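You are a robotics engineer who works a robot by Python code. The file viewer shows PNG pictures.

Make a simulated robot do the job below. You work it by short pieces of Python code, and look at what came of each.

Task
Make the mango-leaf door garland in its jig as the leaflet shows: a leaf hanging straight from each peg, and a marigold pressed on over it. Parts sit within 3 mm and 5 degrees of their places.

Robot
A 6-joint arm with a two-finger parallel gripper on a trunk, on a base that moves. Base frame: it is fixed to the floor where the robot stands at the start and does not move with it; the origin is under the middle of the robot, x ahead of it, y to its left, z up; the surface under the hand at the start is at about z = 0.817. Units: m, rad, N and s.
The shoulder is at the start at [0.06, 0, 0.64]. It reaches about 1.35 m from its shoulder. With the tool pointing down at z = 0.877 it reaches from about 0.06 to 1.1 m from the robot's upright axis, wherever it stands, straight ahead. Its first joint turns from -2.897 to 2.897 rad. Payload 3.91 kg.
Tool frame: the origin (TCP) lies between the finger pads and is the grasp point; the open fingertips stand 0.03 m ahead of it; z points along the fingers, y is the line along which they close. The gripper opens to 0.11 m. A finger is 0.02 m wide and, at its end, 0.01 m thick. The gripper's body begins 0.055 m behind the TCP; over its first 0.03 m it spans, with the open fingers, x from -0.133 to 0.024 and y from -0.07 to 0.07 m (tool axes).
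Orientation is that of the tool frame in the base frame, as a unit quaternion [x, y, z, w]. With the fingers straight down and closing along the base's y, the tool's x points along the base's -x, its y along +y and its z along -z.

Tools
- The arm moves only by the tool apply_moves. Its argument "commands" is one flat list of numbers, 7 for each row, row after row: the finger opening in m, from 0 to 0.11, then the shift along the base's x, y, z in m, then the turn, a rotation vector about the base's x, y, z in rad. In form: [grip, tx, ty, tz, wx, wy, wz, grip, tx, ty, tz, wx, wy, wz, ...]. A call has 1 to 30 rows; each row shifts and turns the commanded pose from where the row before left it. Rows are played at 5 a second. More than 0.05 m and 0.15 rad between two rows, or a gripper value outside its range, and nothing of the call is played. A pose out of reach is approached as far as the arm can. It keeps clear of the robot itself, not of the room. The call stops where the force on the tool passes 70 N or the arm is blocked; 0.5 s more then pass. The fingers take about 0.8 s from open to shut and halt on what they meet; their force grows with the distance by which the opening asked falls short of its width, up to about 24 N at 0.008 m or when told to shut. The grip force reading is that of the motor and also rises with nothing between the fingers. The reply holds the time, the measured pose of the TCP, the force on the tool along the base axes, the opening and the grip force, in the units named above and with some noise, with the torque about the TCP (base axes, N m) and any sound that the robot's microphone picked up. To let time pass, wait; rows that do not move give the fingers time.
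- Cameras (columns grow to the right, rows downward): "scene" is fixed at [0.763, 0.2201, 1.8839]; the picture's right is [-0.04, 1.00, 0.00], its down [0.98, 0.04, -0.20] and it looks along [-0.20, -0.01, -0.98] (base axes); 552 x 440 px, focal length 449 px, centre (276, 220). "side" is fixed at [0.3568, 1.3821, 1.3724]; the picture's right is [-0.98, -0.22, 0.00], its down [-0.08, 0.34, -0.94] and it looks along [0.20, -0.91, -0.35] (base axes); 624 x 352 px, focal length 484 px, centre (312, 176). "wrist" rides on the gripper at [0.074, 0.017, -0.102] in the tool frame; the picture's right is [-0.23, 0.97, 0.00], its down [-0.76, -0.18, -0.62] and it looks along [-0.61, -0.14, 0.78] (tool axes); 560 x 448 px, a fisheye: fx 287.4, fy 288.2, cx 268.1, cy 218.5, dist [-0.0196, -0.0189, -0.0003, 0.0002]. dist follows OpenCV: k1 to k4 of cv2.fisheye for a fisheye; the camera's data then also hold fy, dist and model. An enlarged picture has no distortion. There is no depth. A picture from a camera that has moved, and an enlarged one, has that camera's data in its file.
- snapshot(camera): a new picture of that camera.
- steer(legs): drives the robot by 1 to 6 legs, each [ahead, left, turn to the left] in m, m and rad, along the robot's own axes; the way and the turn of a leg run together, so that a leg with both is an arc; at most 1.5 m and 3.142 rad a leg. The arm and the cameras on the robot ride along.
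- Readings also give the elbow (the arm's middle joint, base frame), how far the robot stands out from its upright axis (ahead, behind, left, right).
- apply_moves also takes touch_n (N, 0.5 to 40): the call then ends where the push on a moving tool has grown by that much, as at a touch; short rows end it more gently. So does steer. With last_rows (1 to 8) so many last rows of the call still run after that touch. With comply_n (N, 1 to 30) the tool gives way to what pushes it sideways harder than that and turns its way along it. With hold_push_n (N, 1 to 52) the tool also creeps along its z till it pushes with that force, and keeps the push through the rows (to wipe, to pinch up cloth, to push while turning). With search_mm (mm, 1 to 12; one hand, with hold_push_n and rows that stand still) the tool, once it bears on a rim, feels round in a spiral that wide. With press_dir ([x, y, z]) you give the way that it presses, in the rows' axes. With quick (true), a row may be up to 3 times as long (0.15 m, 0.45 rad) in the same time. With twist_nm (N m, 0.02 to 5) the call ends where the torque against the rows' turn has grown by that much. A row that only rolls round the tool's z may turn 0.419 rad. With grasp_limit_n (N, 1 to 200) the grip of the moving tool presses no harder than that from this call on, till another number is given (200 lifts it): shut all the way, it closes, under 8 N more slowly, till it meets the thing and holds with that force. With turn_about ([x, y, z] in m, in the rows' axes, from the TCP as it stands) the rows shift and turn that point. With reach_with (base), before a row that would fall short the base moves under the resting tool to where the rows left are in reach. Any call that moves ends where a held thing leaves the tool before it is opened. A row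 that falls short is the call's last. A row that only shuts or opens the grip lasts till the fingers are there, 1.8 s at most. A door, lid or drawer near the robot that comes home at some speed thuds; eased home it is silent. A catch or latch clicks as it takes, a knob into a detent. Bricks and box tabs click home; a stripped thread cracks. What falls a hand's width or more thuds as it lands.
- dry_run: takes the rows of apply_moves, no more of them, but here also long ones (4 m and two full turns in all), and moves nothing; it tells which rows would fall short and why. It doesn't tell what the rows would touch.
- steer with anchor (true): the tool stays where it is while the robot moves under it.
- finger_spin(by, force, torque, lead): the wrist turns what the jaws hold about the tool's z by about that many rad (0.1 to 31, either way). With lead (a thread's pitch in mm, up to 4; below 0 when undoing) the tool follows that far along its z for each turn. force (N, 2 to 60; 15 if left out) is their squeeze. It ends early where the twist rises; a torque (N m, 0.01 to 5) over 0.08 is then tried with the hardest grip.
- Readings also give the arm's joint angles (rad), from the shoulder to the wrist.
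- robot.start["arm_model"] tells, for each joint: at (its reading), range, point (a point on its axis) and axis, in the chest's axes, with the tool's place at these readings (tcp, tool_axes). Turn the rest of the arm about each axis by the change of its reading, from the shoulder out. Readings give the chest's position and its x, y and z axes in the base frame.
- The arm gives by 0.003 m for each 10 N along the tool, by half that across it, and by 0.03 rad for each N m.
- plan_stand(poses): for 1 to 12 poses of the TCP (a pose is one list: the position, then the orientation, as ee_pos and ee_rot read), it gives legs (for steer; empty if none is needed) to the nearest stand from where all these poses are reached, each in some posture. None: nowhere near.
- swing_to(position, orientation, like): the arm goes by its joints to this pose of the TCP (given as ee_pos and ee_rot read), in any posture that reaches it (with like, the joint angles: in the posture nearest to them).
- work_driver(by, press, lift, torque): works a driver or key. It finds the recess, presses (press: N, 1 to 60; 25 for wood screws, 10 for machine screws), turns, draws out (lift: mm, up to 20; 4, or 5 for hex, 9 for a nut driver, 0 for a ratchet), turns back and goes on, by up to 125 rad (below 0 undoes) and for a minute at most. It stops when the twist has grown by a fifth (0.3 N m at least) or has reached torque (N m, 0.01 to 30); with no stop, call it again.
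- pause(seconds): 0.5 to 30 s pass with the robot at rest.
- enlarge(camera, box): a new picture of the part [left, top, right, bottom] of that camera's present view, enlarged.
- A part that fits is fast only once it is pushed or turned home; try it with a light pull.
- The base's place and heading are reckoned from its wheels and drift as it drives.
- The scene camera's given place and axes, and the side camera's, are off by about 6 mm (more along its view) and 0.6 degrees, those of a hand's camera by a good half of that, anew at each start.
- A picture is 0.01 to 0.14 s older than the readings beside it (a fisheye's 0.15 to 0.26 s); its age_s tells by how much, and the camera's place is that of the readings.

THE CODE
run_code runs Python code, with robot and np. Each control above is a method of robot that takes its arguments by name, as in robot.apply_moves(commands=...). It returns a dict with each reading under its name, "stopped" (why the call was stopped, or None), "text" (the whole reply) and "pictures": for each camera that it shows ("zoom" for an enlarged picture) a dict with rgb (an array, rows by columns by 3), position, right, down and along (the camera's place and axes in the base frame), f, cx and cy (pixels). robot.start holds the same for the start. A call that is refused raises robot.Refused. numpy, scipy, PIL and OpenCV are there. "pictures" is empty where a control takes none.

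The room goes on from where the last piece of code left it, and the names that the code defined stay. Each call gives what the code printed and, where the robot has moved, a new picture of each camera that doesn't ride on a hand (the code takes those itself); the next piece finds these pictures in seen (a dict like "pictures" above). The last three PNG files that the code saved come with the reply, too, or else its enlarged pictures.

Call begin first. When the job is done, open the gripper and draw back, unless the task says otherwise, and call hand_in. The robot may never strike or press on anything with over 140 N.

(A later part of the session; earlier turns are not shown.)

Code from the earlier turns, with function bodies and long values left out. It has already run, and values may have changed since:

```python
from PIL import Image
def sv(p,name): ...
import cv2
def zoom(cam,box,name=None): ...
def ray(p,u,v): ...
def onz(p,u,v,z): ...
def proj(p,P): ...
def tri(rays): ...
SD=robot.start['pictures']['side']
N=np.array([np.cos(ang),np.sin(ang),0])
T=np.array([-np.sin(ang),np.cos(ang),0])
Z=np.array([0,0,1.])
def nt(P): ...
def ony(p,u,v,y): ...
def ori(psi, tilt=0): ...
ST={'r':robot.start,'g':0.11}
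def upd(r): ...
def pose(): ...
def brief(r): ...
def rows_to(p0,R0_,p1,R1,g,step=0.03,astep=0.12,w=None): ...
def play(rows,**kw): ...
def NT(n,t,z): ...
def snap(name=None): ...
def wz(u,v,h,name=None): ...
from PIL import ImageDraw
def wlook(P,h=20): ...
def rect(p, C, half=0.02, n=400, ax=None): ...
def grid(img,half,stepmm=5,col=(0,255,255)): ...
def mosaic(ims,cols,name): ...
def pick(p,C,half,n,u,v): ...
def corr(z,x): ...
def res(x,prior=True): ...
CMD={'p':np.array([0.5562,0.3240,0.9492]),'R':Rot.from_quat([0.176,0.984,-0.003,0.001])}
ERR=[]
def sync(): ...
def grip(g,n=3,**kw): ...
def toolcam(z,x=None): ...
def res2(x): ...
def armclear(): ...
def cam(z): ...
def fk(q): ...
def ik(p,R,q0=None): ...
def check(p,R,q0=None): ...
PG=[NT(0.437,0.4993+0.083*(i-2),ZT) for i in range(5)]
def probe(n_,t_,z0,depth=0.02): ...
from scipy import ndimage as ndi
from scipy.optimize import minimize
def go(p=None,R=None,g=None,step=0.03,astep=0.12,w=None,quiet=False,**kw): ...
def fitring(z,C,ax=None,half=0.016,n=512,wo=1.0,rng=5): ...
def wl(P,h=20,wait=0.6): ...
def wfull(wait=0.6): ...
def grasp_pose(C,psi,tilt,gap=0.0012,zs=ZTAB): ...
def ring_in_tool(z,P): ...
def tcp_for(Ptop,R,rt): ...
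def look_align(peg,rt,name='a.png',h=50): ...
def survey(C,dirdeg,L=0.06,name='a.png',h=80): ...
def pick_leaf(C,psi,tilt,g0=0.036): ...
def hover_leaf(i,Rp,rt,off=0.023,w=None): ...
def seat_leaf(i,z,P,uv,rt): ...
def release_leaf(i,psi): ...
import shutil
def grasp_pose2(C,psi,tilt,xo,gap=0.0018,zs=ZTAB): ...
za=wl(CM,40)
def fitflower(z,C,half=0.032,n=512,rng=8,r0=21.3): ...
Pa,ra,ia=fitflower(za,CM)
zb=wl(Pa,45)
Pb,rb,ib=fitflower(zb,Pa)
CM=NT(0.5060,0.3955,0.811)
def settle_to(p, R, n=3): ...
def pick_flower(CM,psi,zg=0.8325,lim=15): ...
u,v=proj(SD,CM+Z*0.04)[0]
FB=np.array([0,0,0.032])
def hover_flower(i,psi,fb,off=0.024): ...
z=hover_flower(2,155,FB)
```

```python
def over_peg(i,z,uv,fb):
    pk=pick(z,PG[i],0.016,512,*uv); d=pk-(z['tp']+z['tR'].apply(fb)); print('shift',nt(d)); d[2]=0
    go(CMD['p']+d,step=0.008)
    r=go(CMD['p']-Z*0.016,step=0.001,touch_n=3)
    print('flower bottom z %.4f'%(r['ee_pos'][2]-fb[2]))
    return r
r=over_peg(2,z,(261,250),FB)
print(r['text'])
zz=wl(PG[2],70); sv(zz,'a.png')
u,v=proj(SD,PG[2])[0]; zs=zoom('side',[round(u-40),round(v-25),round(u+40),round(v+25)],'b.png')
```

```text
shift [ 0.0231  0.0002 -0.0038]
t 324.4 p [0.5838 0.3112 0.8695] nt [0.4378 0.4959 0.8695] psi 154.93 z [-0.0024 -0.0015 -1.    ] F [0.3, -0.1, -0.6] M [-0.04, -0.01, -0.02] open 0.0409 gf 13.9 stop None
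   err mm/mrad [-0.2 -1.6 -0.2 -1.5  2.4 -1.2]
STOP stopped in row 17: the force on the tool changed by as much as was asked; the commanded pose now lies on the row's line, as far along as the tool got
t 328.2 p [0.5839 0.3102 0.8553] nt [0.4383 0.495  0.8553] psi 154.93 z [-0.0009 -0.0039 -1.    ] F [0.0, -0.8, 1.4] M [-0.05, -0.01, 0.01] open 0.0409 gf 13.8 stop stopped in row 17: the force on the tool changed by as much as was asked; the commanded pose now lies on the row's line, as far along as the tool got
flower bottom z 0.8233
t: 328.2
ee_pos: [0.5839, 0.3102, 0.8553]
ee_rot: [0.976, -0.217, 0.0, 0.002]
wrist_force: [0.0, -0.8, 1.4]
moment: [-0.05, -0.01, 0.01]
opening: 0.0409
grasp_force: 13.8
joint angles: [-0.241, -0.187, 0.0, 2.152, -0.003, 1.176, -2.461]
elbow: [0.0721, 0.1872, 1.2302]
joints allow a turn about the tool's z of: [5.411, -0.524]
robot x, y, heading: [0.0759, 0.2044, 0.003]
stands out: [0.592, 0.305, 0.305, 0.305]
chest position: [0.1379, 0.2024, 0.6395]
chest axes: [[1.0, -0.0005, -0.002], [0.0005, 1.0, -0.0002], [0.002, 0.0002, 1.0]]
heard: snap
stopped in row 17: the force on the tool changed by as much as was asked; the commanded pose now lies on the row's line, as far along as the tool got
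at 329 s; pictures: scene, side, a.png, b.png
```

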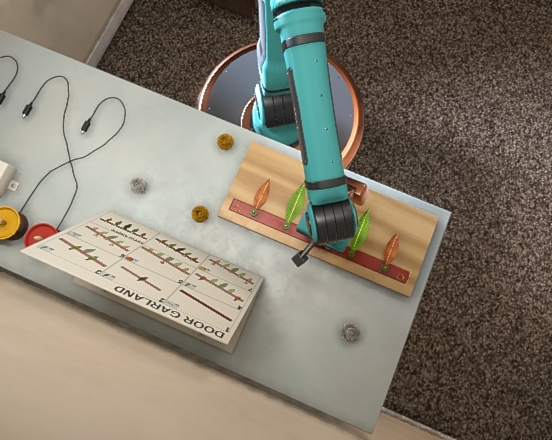

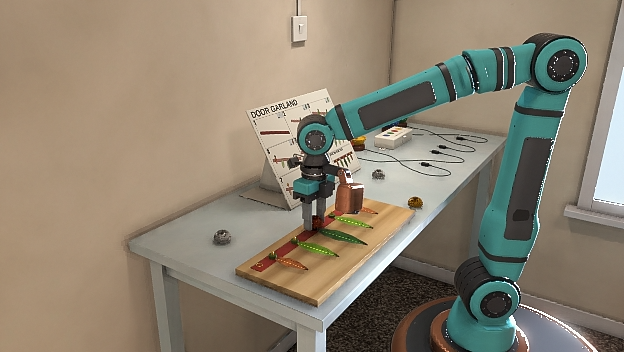

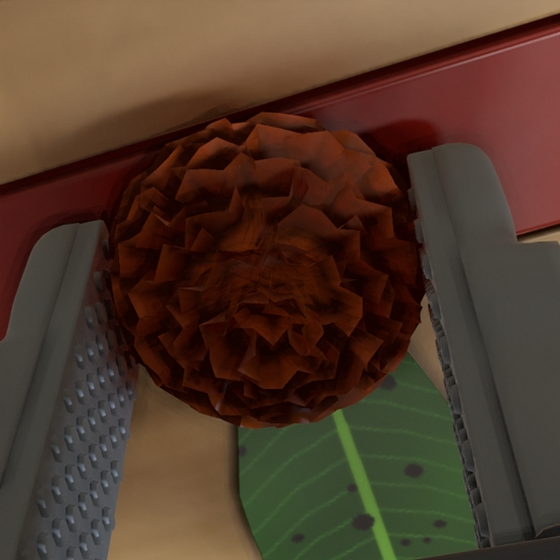

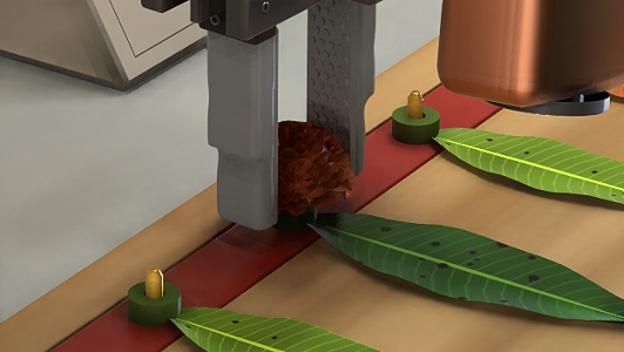

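```python
def heard(r):
    return [l for l in r['text'].split('\n') if l.startswith('heard')]
def meanF(t=0.8):
    r=upd(robot.pause(seconds=t)); return np.array(r['wrist_force']),r['ee_pos'][2]
p0=CMD['p'].copy()
for k in range(1,5):
    r=go(p0-Z*0.001*k,quiet=True); F,zm=meanF(); print('down',k,F,zm,heard(r))
    if F[2]>7: break
go(p0,quiet=True); print(meanF())
for k in range(1,4):
    r=go(p0+Z*0.0008*k,quiet=True); F,zm=meanF(); print('up',k,F,zm,heard(r))
    if F[2]<-2: break
u,v=proj(SD,PG[2])[0]; zs=zoom('side',[round(u-40),round(v-25),round(u+40),round(v+25)],'b.png')
go(p0,quiet=True); print(meanF())
```

```text
down 1 [ 0.1 -0.1  4. ] 0.8553 []
down 2 [ 0.1 -0.4  6.1] 0.8553 []
down 3 [-0.1 -0.8  7.7] 0.8553 []
(array([ 1.1, -0.1,  0.7]), 0.8553)
up 1 [ 1.6 -0.3  0.4] 0.8553 []
up 2 [-0.3  0.  -1.9] 0.8557 []
up 3 [ 0.1  0.2 -1.1] 0.8578 []
(array([-1.1, -0.4,  2.7]), 0.8561)
at 339 s; pictures: scene, side, b.png
```

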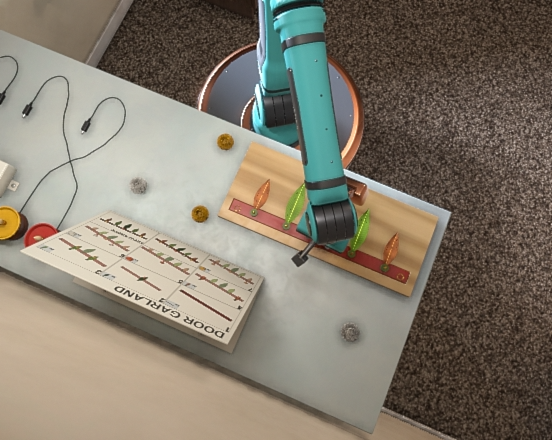

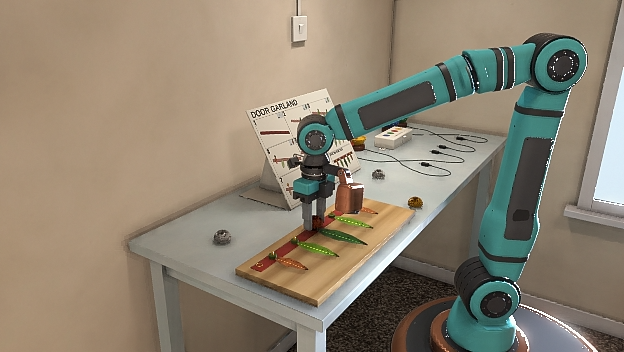

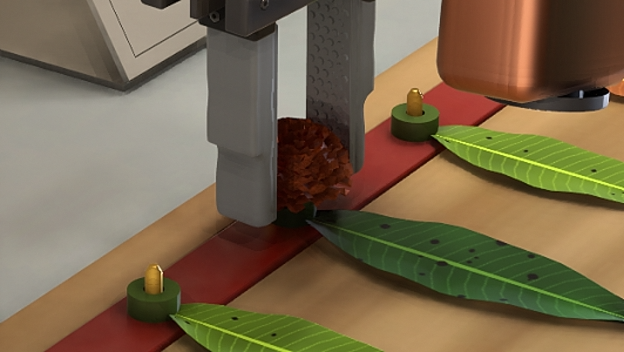

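```python
def release_flower(i):
    grip(0.058,4)
    go(CMD['p']+Z*0.04,step=0.01,quiet=True)
def overview(name='a.png'):
    go(NT(0.36,0.495,1.02),ori(159.5,10),g=0.11,quiet=True)
    upd(robot.pause(seconds=0.6))
    ims=[]
    for i in range(5):
        Cl=PG[i]-N*0.055; Cl[2]=0.820
        zl=wl(Cl,62,0)
        ims.append(grid(rect(zl,Cl,0.1,640),0.1,10)[:,184:456])
    mosaic(ims,5,name)
release_flower(2)
overview()
u,v=proj(SD,PG[2])[0]; zs=zoom('side',[round(u-40),round(v-25),round(u+40),round(v+25)],'b.png')
zs=zoom('side',[240,195,380,290],'c.png')
```

```text
t 339.9 p [0.5839 0.3103 0.8557] nt [0.4383 0.4951 0.8557] psi 154.93 z [-0.0009 -0.0039 -1.    ] F [-0.8, -0.6, -0.5] M [-0.01, 0.01, 0.0] open 0.0574 gf 0.1 stop None
at 344 s; pictures: scene, side, a.png, b.png, c.png
```

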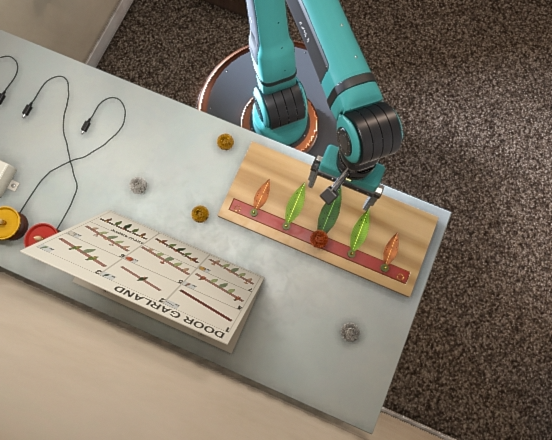

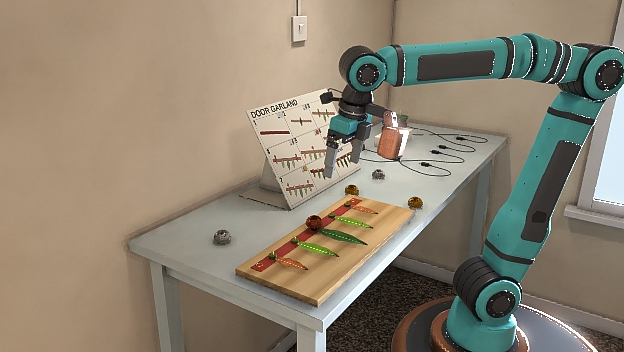

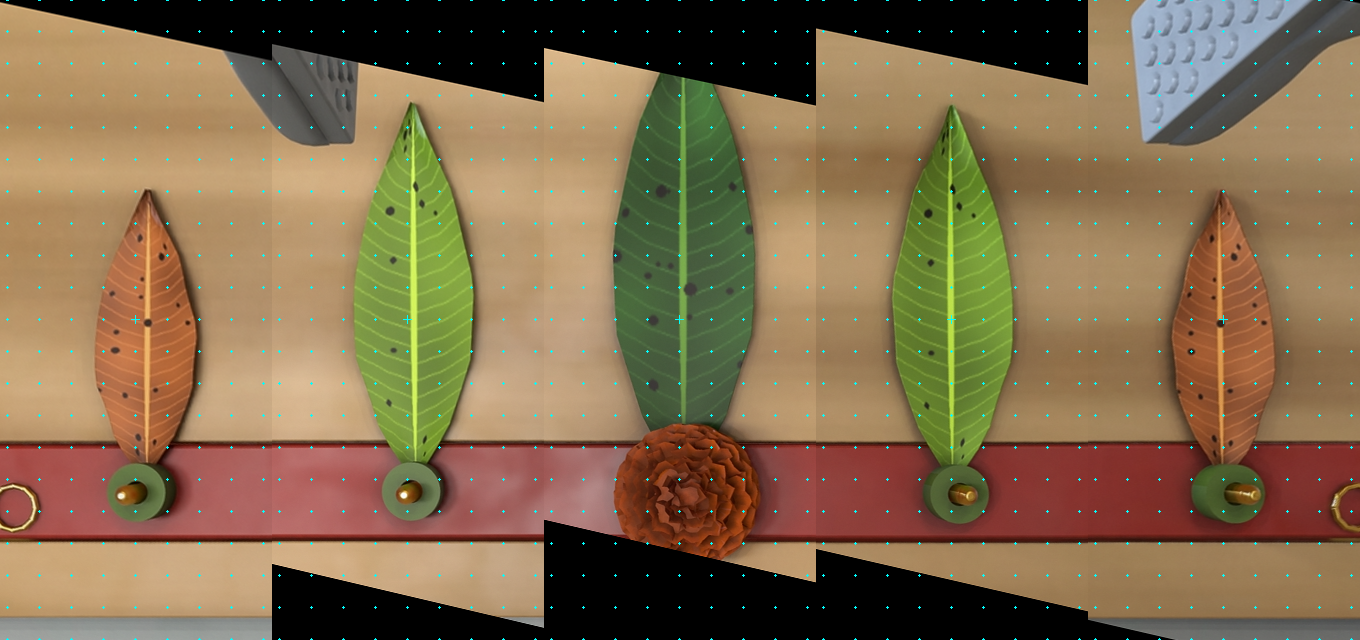

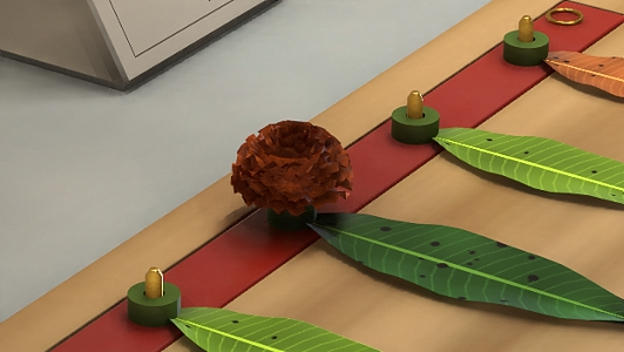

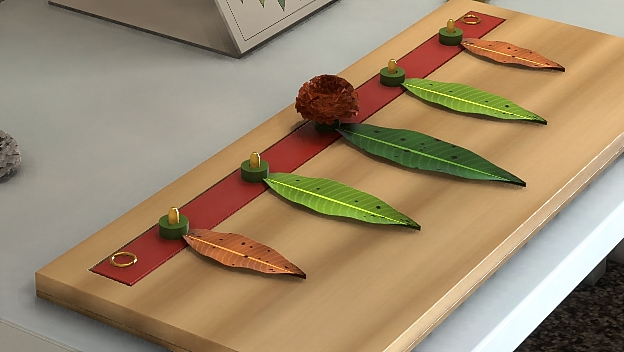

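```python
def find_flower(CM,psi):
    R=ori(psi); ims=[];Ps=[]
    for zz,back in ((0.94,0.040),(0.915,0.040)):
        dv=np.array([np.cos(np.radians(psi)),np.sin(np.radians(psi)),0])
        p=CM+dv*back-R.apply([0,0.012,0]); p[2]=zz
        go(p,R,g=0.07,quiet=True)
        z=wl(CM,42); P,r_,im=fitflower(z,CM,r0=21.8); print(nt(P),'r %.1f'%r_,'cam',nt(z['position'])); ims.append(im); Ps.append(P); CM=P
    mosaic(ims,2,'a.png')
    return np.mean(Ps,0)
CM=find_flower(NT(0.611,0.648,0.811),155)
```

```text
[0.609  0.6478 0.811 ] r 21.7 cam [0.6431 0.6377 1.0436]
[0.6091 0.6482 0.811 ] r 21.7 cam [0.6412 0.6381 1.02  ]
at 348 s; pictures: scene, side, a.png
```

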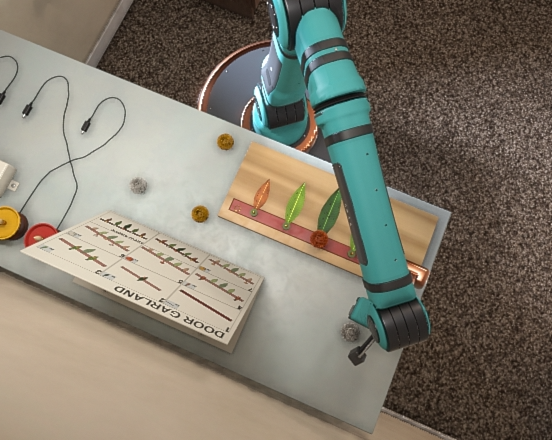

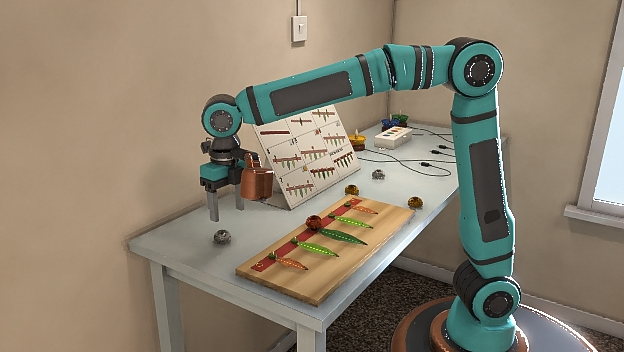

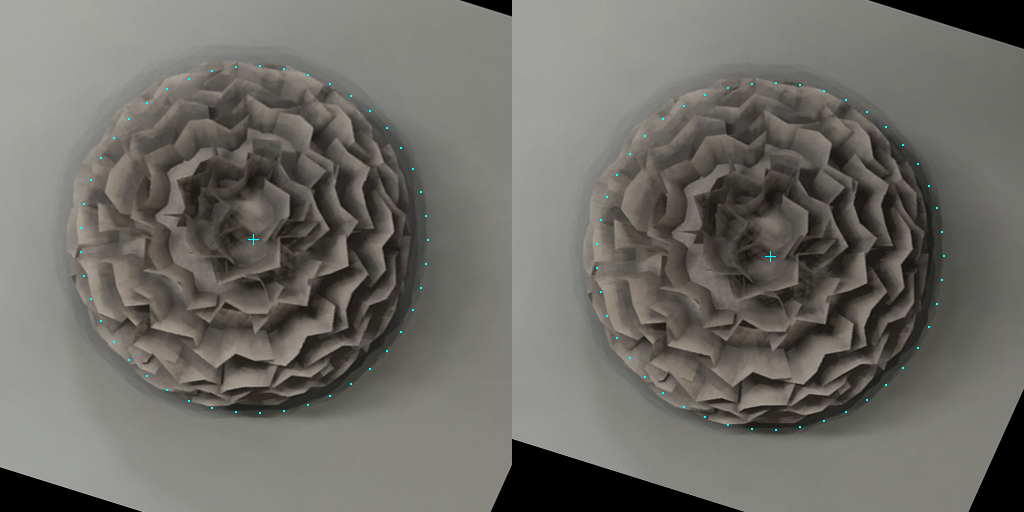

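```python
CM=CM+NT(-0.0007,-0.00156,0)
ft,FZ2=pick_flower(CM,155)
shutil.copy('a.png','b.png')
fb=np.array([ft[0],0,ft[2]+0.011]); print(fb)
z=hover_flower(3,155,fb)
```

```text
offset [ 0.0596 -0.3865  0.9257] z axis [ 0.0028 -0.0008 -1.    ]
t 354.7 p [0.7968 0.3913 0.8311] nt [0.6093 0.6456 0.8311] psi 154.93 z [ 0.0035 -0.0028 -1.    ] F [-0.2, 1.1, -0.1] M [-0.04, -0.03, 0.01] open 0.0601 gf 0.0 stop None
   err mm/mrad [ 0.5 -1.5 -0.5 -2.8 -3.5 -1.2]
t 357.8 p [0.7963 0.3918 0.8315] nt [0.6087 0.6459 0.8315] psi 155.04 z [-0.0004 -0.002  -1.    ] F [0.1, 0.4, 0.4] M [0.0, 0.01, 0.01] open 0.0405 gf 13.5 stop None
t 358.4 p [0.7963 0.3918 0.8315] nt [0.6087 0.6459 0.8315] psi 155.04 z [-0.0004 -0.002  -1.    ] F [0.1, -0.9, -0.6] M [-0.01, 0.0, -0.01] open 0.0405 gf 13.1 stop None
flower in tool [-0.0002 -0.0003  0.0206]
t 361.3 p [0.7957 0.3922 0.8717] nt [0.608  0.646  0.8717] psi 155.04 z [-0.0004 -0.002  -1.    ] F [0.2, -0.1, -0.9] M [0.0, -0.01, 0.03] open 0.0405 gf 14.1 stop None
[-0.0002  0.      0.0316]
t 365.0 p [0.5925 0.3997 0.8704] nt [0.415  0.5819 0.8704] psi 155.04 z [-0.0004 -0.002  -1.    ] F [1.0, 0.9, -0.1] M [-0.01, 0.0, 0.01] open 0.0405 gf 14.1 stop None
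   err mm/mrad [ 0.4 -0.8  1.1 -2.   0.4  0.7]
t 365.6 p [0.5923 0.3997 0.8704] nt [0.4148 0.5818 0.8704] psi 155.04 z [-0.0004 -0.002  -1.    ] F [0.2, 0.8, -0.6] M [-0.01, -0.05, -0.04] open 0.0405 gf 13.6 stop None
at 366 s; pictures: scene, side, b.png, a.png
```

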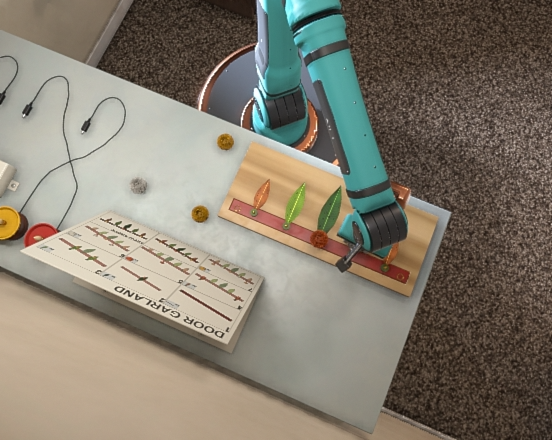

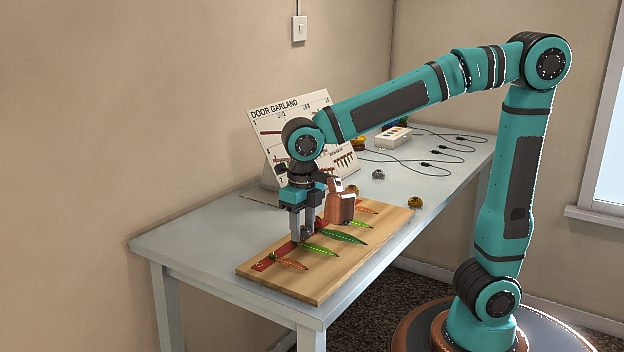

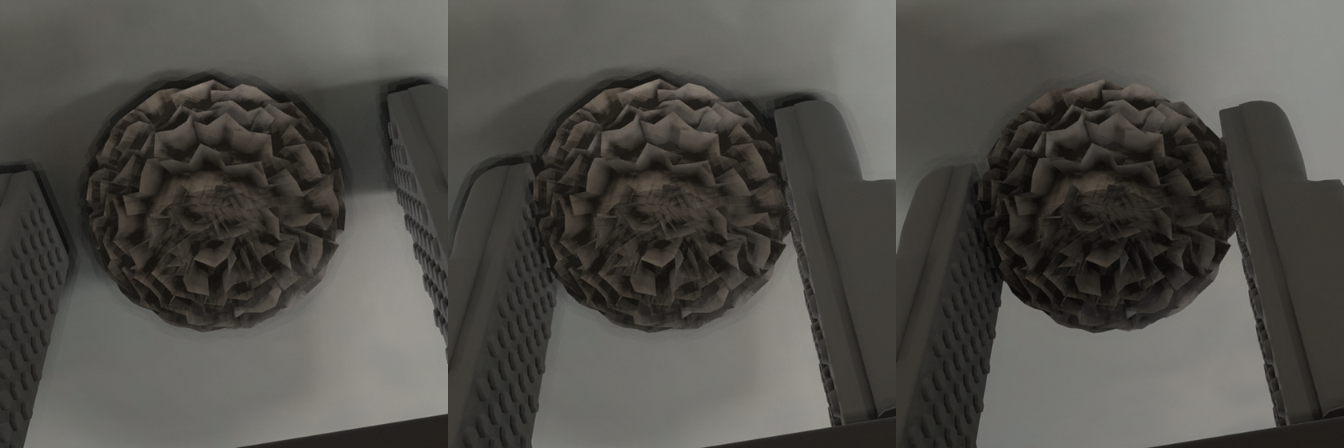

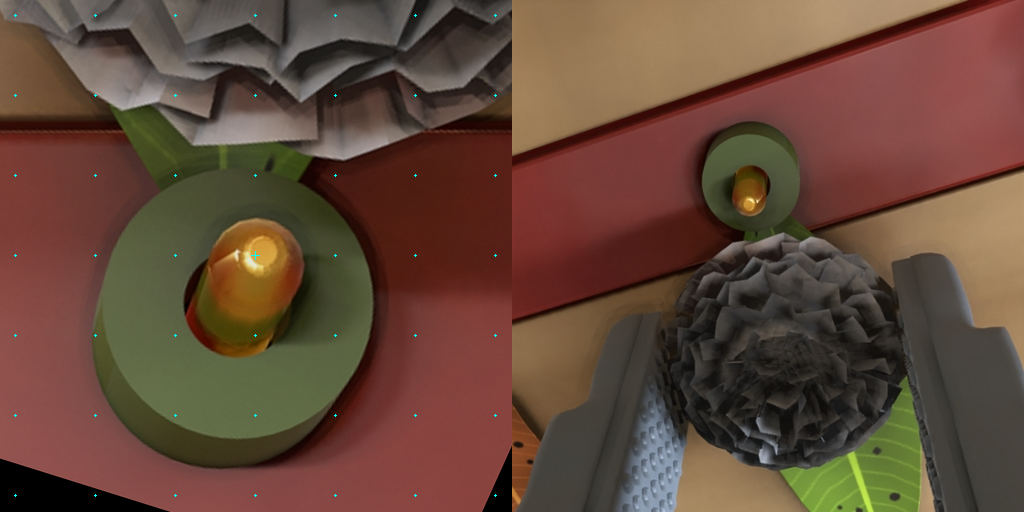

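```python
def press_home():
    p0=CMD['p'].copy()
    for k in range(1,6):
        r=go(p0-Z*0.001*k,quiet=True); F,zm=meanF(); print('down',k,F,zm,heard(r))
        if F[2]>7: break
    go(p0,quiet=True); print(meanF())
def put_flower(i,z,uv,fb):
    r=over_peg(i,z,uv,fb); print(heard(r))
    ok=r['ee_pos'][2]-fb[2]<0.826
    if ok: press_home()
    u,v=proj(SD,PG[i])[0]; zs=zoom('side',[round(u-40),round(v-25),round(u+40),round(v+25)],'b.png')
    return ok
put_flower(3,z,(263,248),fb)
```

```text
shift [ 0.023  -0.0004 -0.0049]
t 366.7 p [0.6139 0.3915 0.8696] nt [0.4379 0.5817 0.8696] psi 155.04 z [-0.0004 -0.002  -1.    ] F [0.0, -0.4, -0.9] M [0.01, 0.0, 0.01] open 0.0405 gf 13.2 stop None
   err mm/mrad [ 0.5 -0.6  0.3 -2.   0.4  0.7]
STOP stopped in row 17: the force on the tool changed by as much as was asked; the commanded pose now lies on the row's line, as far along as the tool got
t 370.6 p [0.6136 0.3907 0.8567] nt [0.4379 0.5808 0.8567] psi 155.04 z [-0.0004 -0.002  -1.    ] F [2.7, -0.6, 1.4] M [0.01, -0.04, -0.03] open 0.0405 gf 13.7 stop stopped in row 17: the force on the tool changed by as much as was asked; the commanded pose now lies on the row's line, as far along as the tool got
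flower bottom z 0.8251
['heard: snap']
down 1 [ 1.9 -0.7  3.2] 0.8567 []
down 2 [ 0.8 -1.9  5.8] 0.8566 []
down 3 [ 0.8 -0.1  8.5] 0.8566 []
(array([ 1.6, -0.5,  0.2]), 0.8567)
at 375 s; pictures: scene, side, b.png
```

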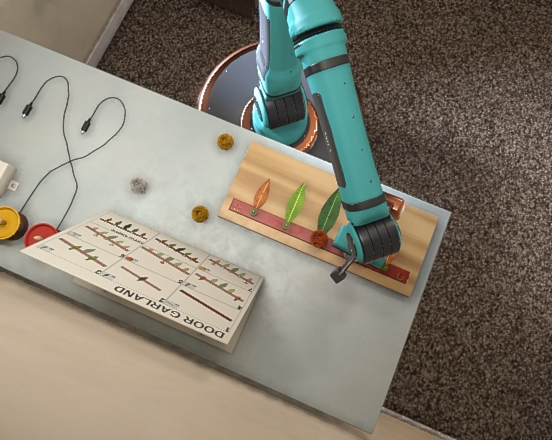

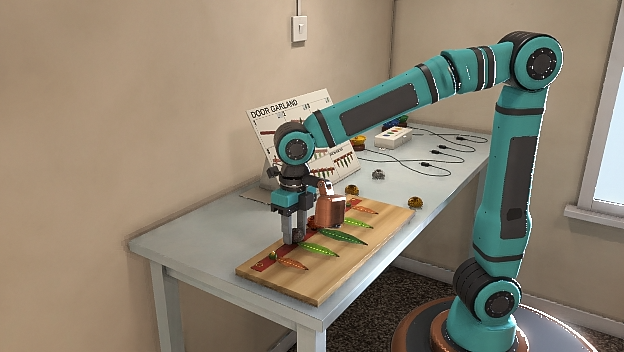

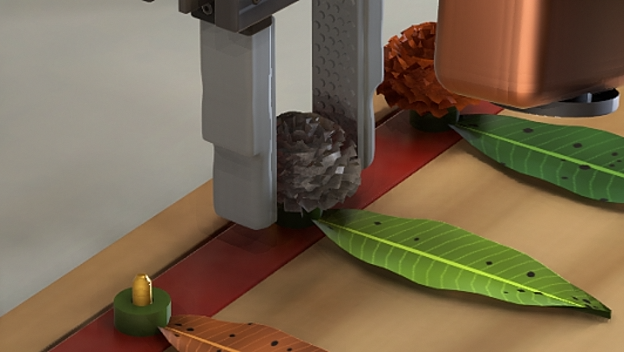

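```python
release_flower(3)
go(NT(0.44,0.58,0.95),quiet=True)
go(NT(0.45,0.30,0.96),ori(110),quiet=True)
check(NT(0.484,0.031,0.832),ori(100))
CM=find_flower(NT(0.484,0.031,0.811),100)
zs=zoom('side',[260,205,350,265],'b.png')
```

```text
t 376.5 p [0.6136 0.3909 0.8565] nt [0.4378 0.581  0.8565] psi 154.93 z [-0.0011  0.0043 -1.    ] F [-0.2, 0.6, -0.5] M [0.03, -0.02, -0.02] open 0.0577 gf 0.0 stop None
q [ 0.81 -0.15 -0.    2.17 -0.    1.12 -2.56] upper arm axis-table 0.179 forearm axis-leaflet 0.092 wrist n 0.484 hand max n 0.556 min z 0.882 hand-leaflet 0.051
[0.4863 0.0312 0.811 ] r 21.4 cam [ 0.4957 -0.0021  1.0429]
[0.4853 0.0308 0.811 ] r 21.8 cam [ 0.4976 -0.0022  1.0173]
at 386 s; pictures: scene, side, a.png, b.png
```

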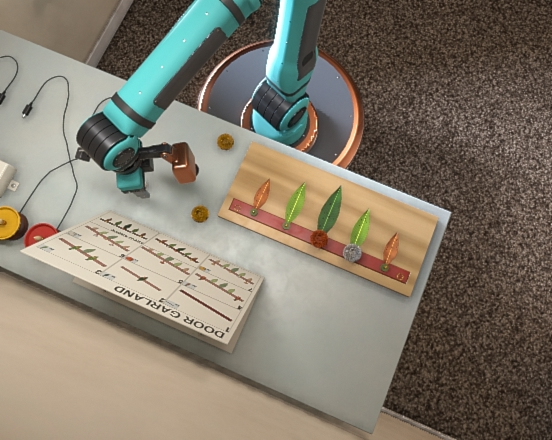

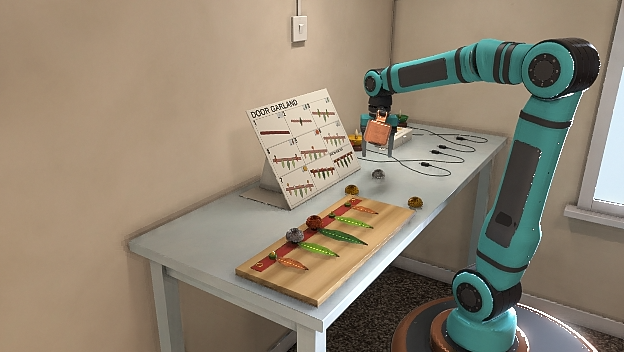

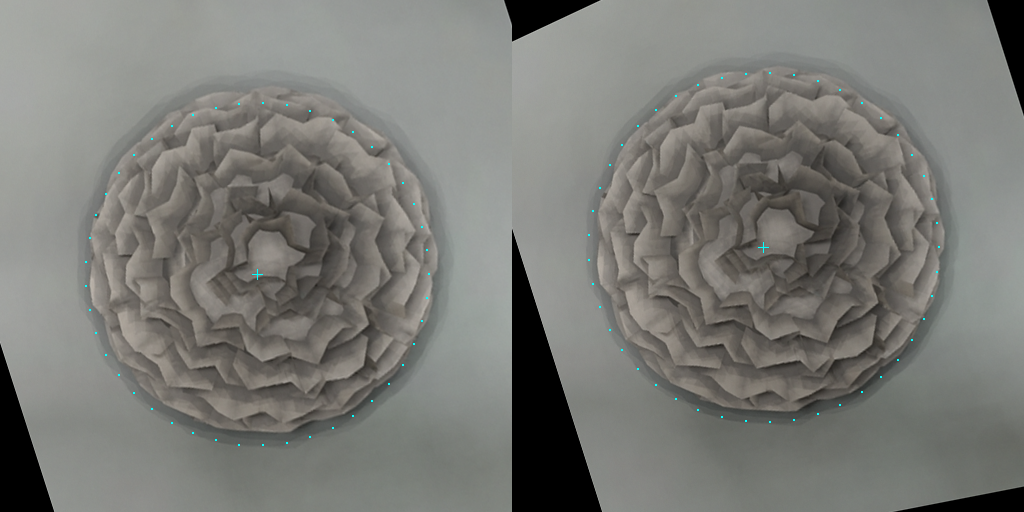

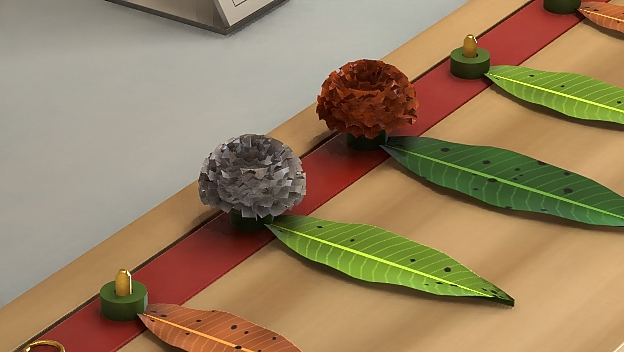

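```python
CM=NT(0.4845,0.0318,0.811)
ft,FZ3=pick_flower(CM,100)
shutil.copy('a.png','b.png')
fb=np.array([ft[0],0,ft[2]+0.011]); print(fb)
go(NT(0.46,0.10,0.93),quiet=True)
go(NT(0.43,0.33,0.93),ori(120),quiet=True)
z=hover_flower(1,155,fb)
```

```text
offset [-0.0374 -2.7525 -1.5457] z axis [ 0.0015 -0.0013 -1.    ]
t 392.7 p [ 0.4651 -0.1395  0.8326] nt [0.4845 0.0322 0.8326] psi 100.14 z [ 0.0015 -0.0013 -1.    ] F [0.2, 0.1, -0.4] M [0.01, 0.01, 0.0] open 0.0598 gf 0.0 stop None
   err mm/mrad [-0.9 -2.2 -1.4 -1.3 -1.5  2.4]
t 395.4 p [ 0.4654 -0.1396  0.8331] nt [0.4848 0.0322 0.8331] psi 100.07 z [-0.0015  0.0013 -1.    ] F [-0.1, 0.2, 1.7] M [0.0, -0.01, 0.0] open 0.0408 gf 13.8 stop None
t 396.0 p [ 0.4654 -0.1396  0.8331] nt [0.4848 0.0322 0.8331] psi 100.07 z [-0.0015  0.0013 -1.    ] F [0.0, 1.1, 0.7] M [0.0, 0.03, -0.04] open 0.0408 gf 14.4 stop None
flower in tool [0.0005 0.0009 0.0227]
t 399.0 p [ 0.4665 -0.14    0.8734] nt [0.486  0.0322 0.8734] psi 100.07 z [-0.0015  0.0013 -1.    ] F [-0.4, -0.8, -1.1] M [-0.04, -0.01, -0.02] open 0.0408 gf 14.0 stop None
[0.0005 0.     0.0337]
t 405.8 p [0.5316 0.2384 0.8714] nt [0.4144 0.4095 0.8714] psi 154.93 z [ 0.0015 -0.0024 -1.    ] F [0.0, 0.5, -0.4] M [0.01, -0.02, 0.0] open 0.0408 gf 14.0 stop None
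   err mm/mrad [-0.4 -2.5  0.  -2.4 -1.5 -1.2]
t 406.4 p [0.5315 0.2384 0.8715] nt [0.4144 0.4094 0.8715] psi 154.93 z [ 0.0015 -0.0024 -1.    ] F [-0.1, 0.2, 0.1] M [0.04, -0.02, -0.01] open 0.0408 gf 14.1 stop None
at 406 s; pictures: scene, side, b.png, a.png
```

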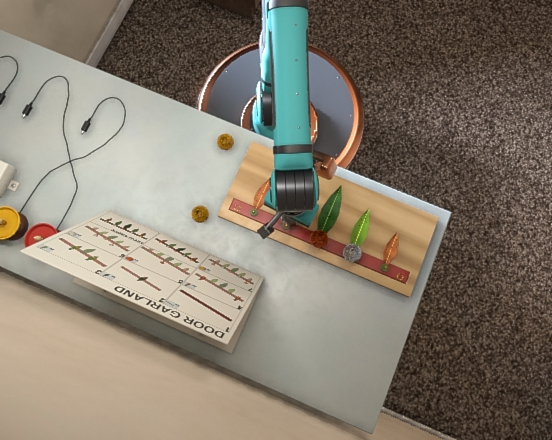

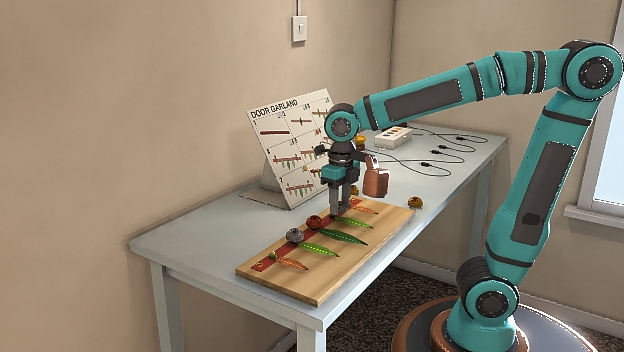

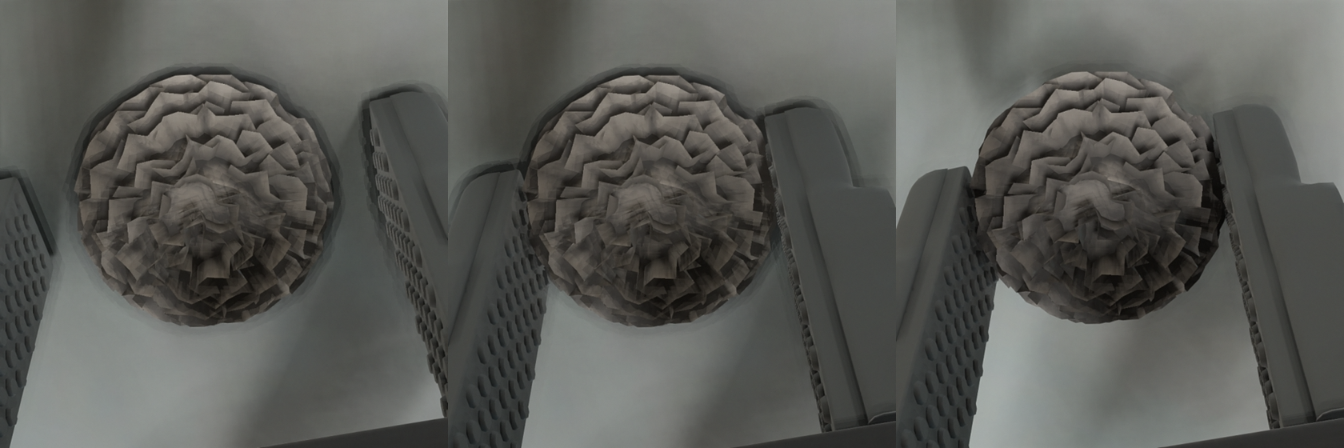

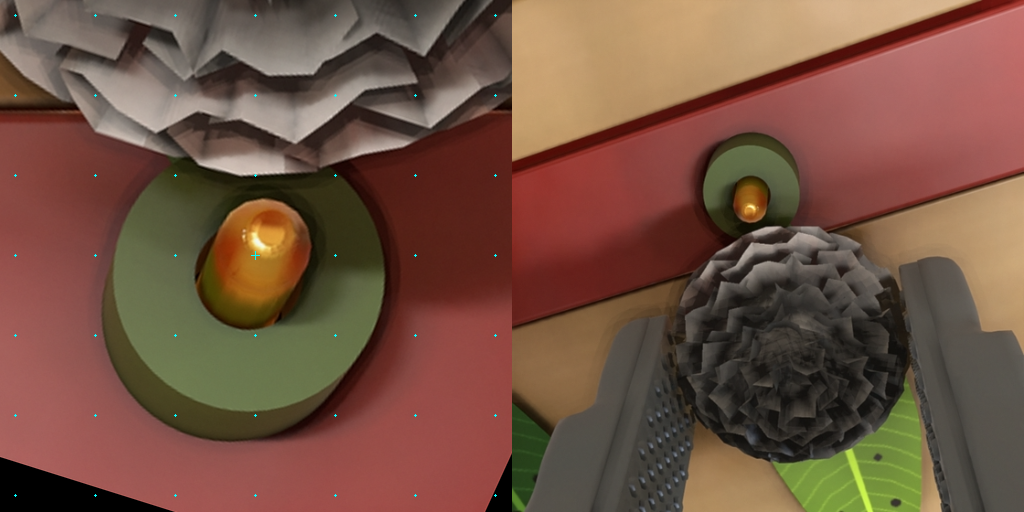

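```python
put_flower(1,z,(269,230),fb)
```

```text
shift [ 0.0218  0.0009 -0.004 ]
t 407.4 p [0.5515 0.2328 0.8699] nt [0.435  0.4112 0.8699] psi 154.93 z [ 0.0015 -0.0024 -1.    ] F [0.5, 0.1, -0.7] M [-0.01, 0.04, 0.01] open 0.0408 gf 14.7 stop None
   err mm/mrad [-1.2 -1.3 -1.5 -2.4 -1.5 -1.2]
STOP stopped in row 16: the force on the tool changed by as much as was asked; the commanded pose now lies on the row's line, as far along as the tool got
t 411.1 p [0.5529 0.2323 0.8584] nt [0.4365 0.4112 0.8584] psi 154.93 z [ 0.0039 -0.0009 -1.    ] F [1.7, 0.3, 0.5] M [0.08, -0.04, -0.01] open 0.0408 gf 14.1 stop stopped in row 16: the force on the tool changed by as much as was asked; the commanded pose now lies on the row's line, as far along as the tool got
flower bottom z 0.8247
['heard: snap']
down 1 [ 1.1 -2.4  2.4] 0.8584 []
down 2 [0.1 0.3 6.4] 0.8584 []
down 3 [ 0.1 -0.4  8.5] 0.8584 []
(array([ 0.5, -0.6,  0.5]), 0.8584)
at 416 s; pictures: scene, side, b.png
```

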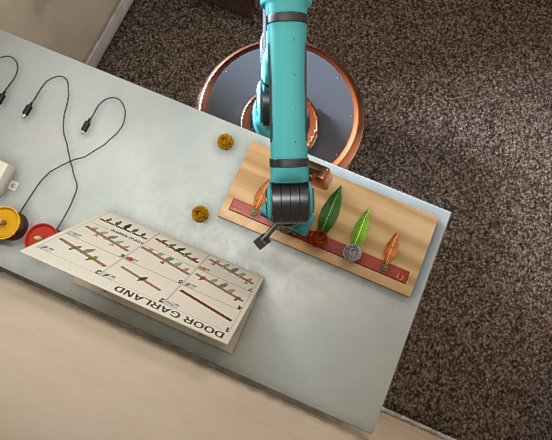

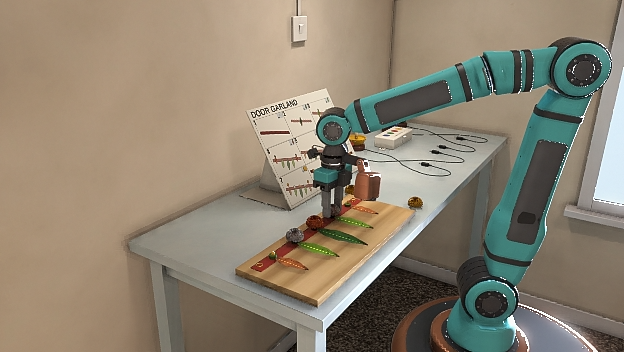

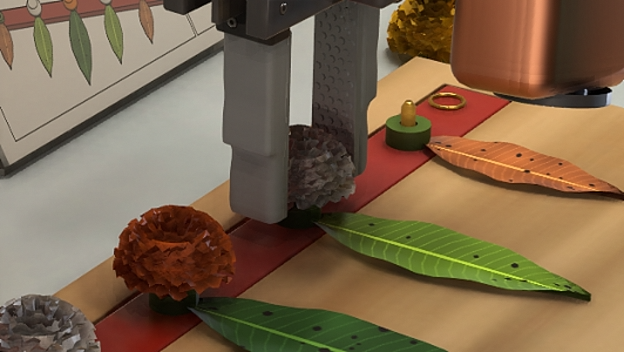

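```python
release_flower(1)
go(NT(0.44,0.41,0.95),quiet=True)
go(NT(0.45,0.30,0.95),ori(100),quiet=True)
check(NT(0.491,0.204,0.832),ori(95))
CM=find_flower(NT(0.491,0.204,0.811),95)
sv(wfull(0),'b.png')
```

```text
t 416.8 p [0.5528 0.2324 0.8584] nt [0.4364 0.4113 0.8584] psi 154.93 z [ 0.002  -0.0004 -1.    ] F [-0.8, 0.1, 0.3] M [0.0, 0.0, -0.01] open 0.0582 gf 0.0 stop None
q [ 0.44 -0.21 -0.    2.23 -0.    1.13 -2.09] upper arm axis-table 0.179 forearm axis-leaflet 0.085 wrist n 0.491 hand max n 0.565 min z 0.882 hand-leaflet 0.044
[0.4894 0.2043 0.811 ] r 21.6 cam [0.5006 0.1703 1.0431]
[0.4898 0.2047 0.811 ] r 21.6 cam [0.4994 0.1706 1.0188]
at 424 s; pictures: scene, side, a.png, b.png
```

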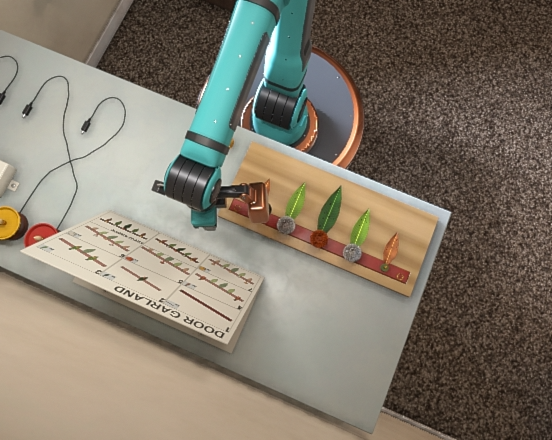

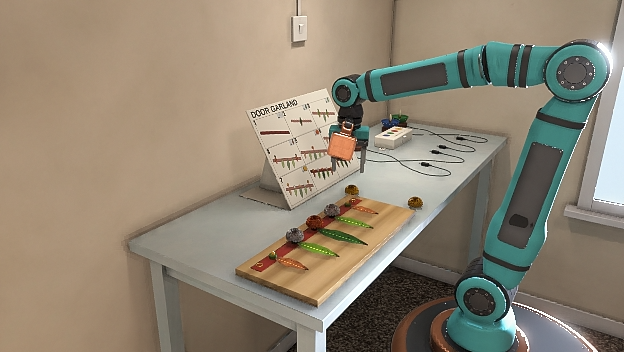

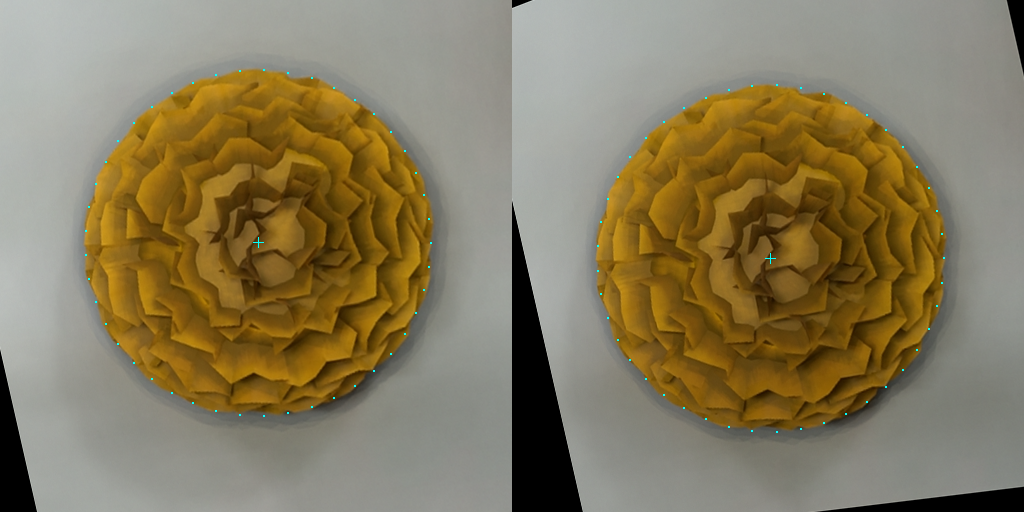

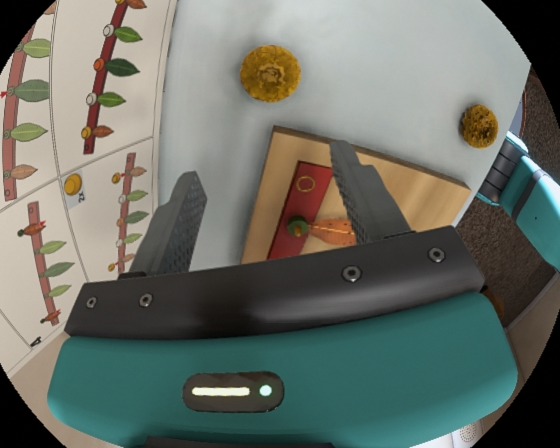

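```python
ft,FZ4=pick_flower(CM,95)
shutil.copy('a.png','b.png')
fb=np.array([ft[0],0,ft[2]+0.011]); print(fb)
z=hover_flower(0,150,fb)
```

```text
offset [ 1.0436 -2.3682 -0.2333] z axis [-0.0004 -0.0012 -1.    ]
t 430.8 p [0.5318 0.0186 0.8316] nt [0.4916 0.2037 0.8316] psi 95.11 z [-0.0013 -0.0015 -1.    ] F [0.2, 0.9, -0.3] M [-0.01, -0.02, 0.05] open 0.0598 gf 0.0 stop None
   err mm/mrad [ 1.7 -4.1 -1.1 -1.5  1.4  1.8]
t 433.8 p [0.5297 0.0205 0.8331] nt [0.489  0.2047 0.8331] psi 95.11 z [ 0.0042  0.0016 -1.    ] F [0.0, -0.4, -0.5] M [0.01, 0.02, -0.01] open 0.041 gf 13.6 stop None
t 434.4 p [0.5297 0.0205 0.833 ] nt [0.489  0.2047 0.833 ] psi 95.11 z [ 0.0042  0.0016 -1.    ] F [-0.3, 0.4, -1.2] M [0.02, -0.02, 0.02] open 0.041 gf 14.2 stop None
flower in tool [ 0.001  -0.0001  0.0219]
t 437.2 p [0.531  0.019  0.8715] nt [0.4907 0.2038 0.8715] psi 95.11 z [ 0.0042  0.0016 -1.    ] F [0.7, 0.4, -0.7] M [0.0, -0.02, 0.04] open 0.041 gf 13.4 stop None
[0.001  0.     0.0329]
t 441.1 p [0.5026 0.1603 0.8694] nt [0.4146 0.3262 0.8694] psi 149.98 z [-0.0005 -0.0019 -1.    ] F [-0.8, -0.4, 0.1] M [0.0, -0.01, 0.0] open 0.041 gf 13.6 stop None
   err mm/mrad [ 0.1 -3.  -1.2 -1.9  0.5 -0.3]
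t 441.7 p [0.5026 0.1603 0.8693] nt [0.4146 0.3262 0.8693] psi 149.87 z [-0.0005 -0.0019 -1.    ] F [0.0, -0.8, 0.4] M [-0.05, -0.04, -0.02] open 0.041 gf 13.9 stop None
at 442 s; pictures: scene, side, b.png, a.png
```

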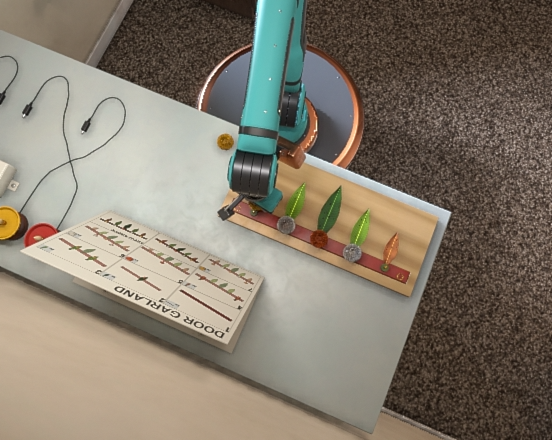

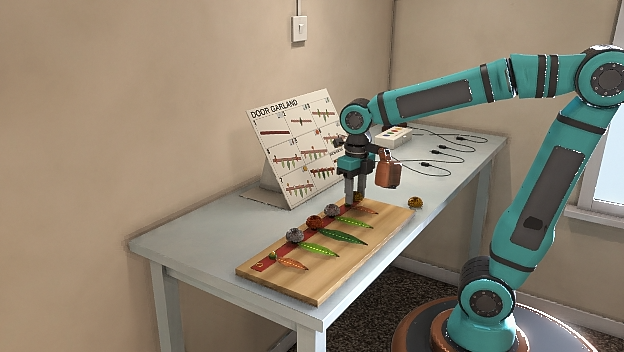

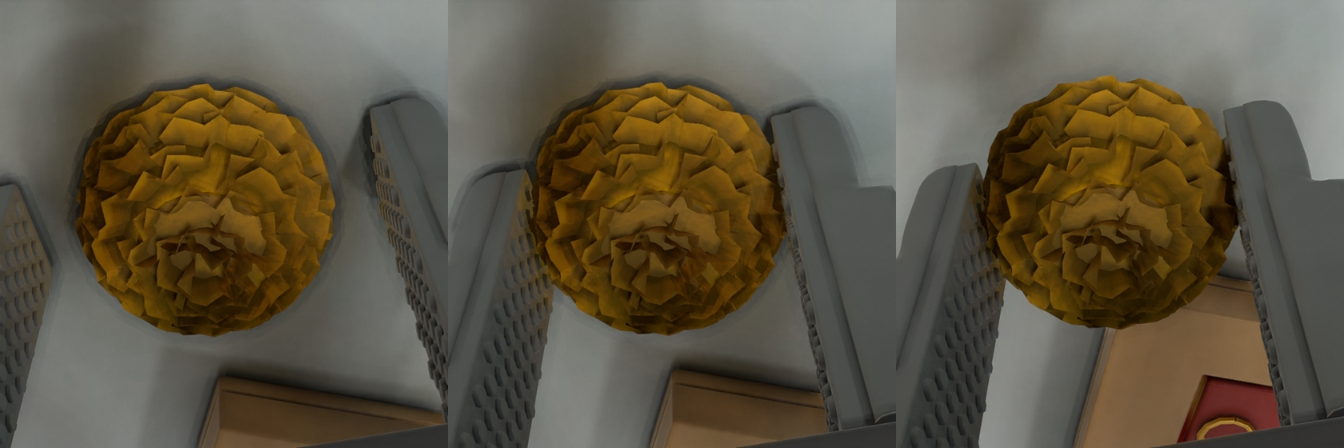

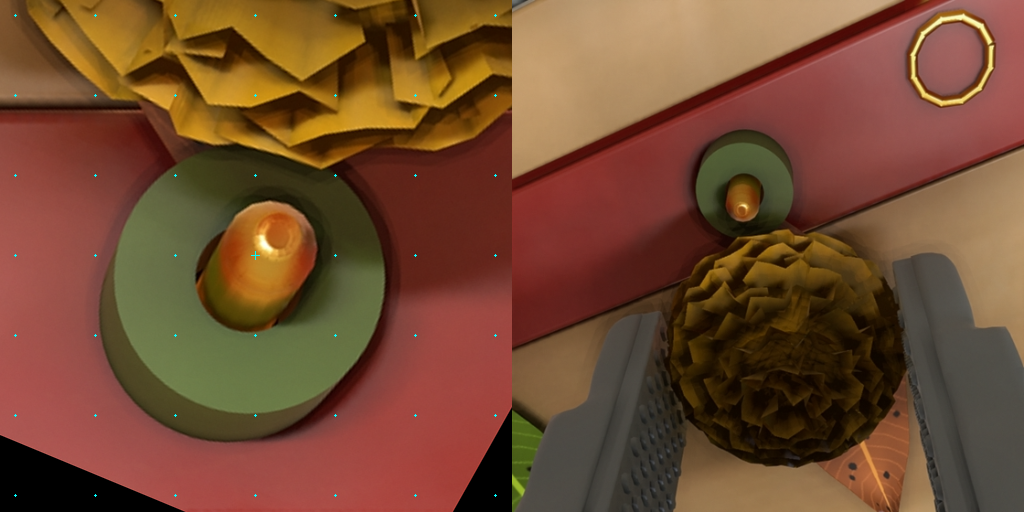

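```python
fb=np.array([0.0003,0,0.0325])
put_flower(0,z,(276,233),fb)
```

```text
shift [ 0.0222 -0.0011 -0.0035]
t 442.6 p [0.5243 0.1519 0.8693] nt [0.4379 0.3259 0.8693] psi 149.87 z [-0.0005 -0.0019 -1.    ] F [0.9, 0.6, 0.2] M [-0.01, 0.02, 0.01] open 0.041 gf 14.4 stop None
   err mm/mrad [ 1.5 -2.6 -1.3 -1.9  0.5 -2.2]
STOP stopped in row 17: the force on the tool changed by as much as was asked; the commanded pose now lies on the row's line, as far along as the tool got
t 446.5 p [0.5226 0.1511 0.8567] nt [0.4366 0.3245 0.8567] psi 149.98 z [ 0.0009 -0.0044 -1.    ] F [0.6, 0.0, 1.0] M [-0.08, 0.07, -0.01] open 0.041 gf 13.9 stop stopped in row 17: the force on the tool changed by as much as was asked; the commanded pose now lies on the row's line, as far along as the tool got
flower bottom z 0.8242
['heard: snap']
down 1 [1.1 1.3 2.4] 0.8567 []
down 2 [-0.2  1.   5.9] 0.8567 []
down 3 [-0.1  0.5  7.7] 0.8566 []
(array([-0.1,  1. , -0.7]), 0.8567)
at 452 s; pictures: scene, side, b.png
```

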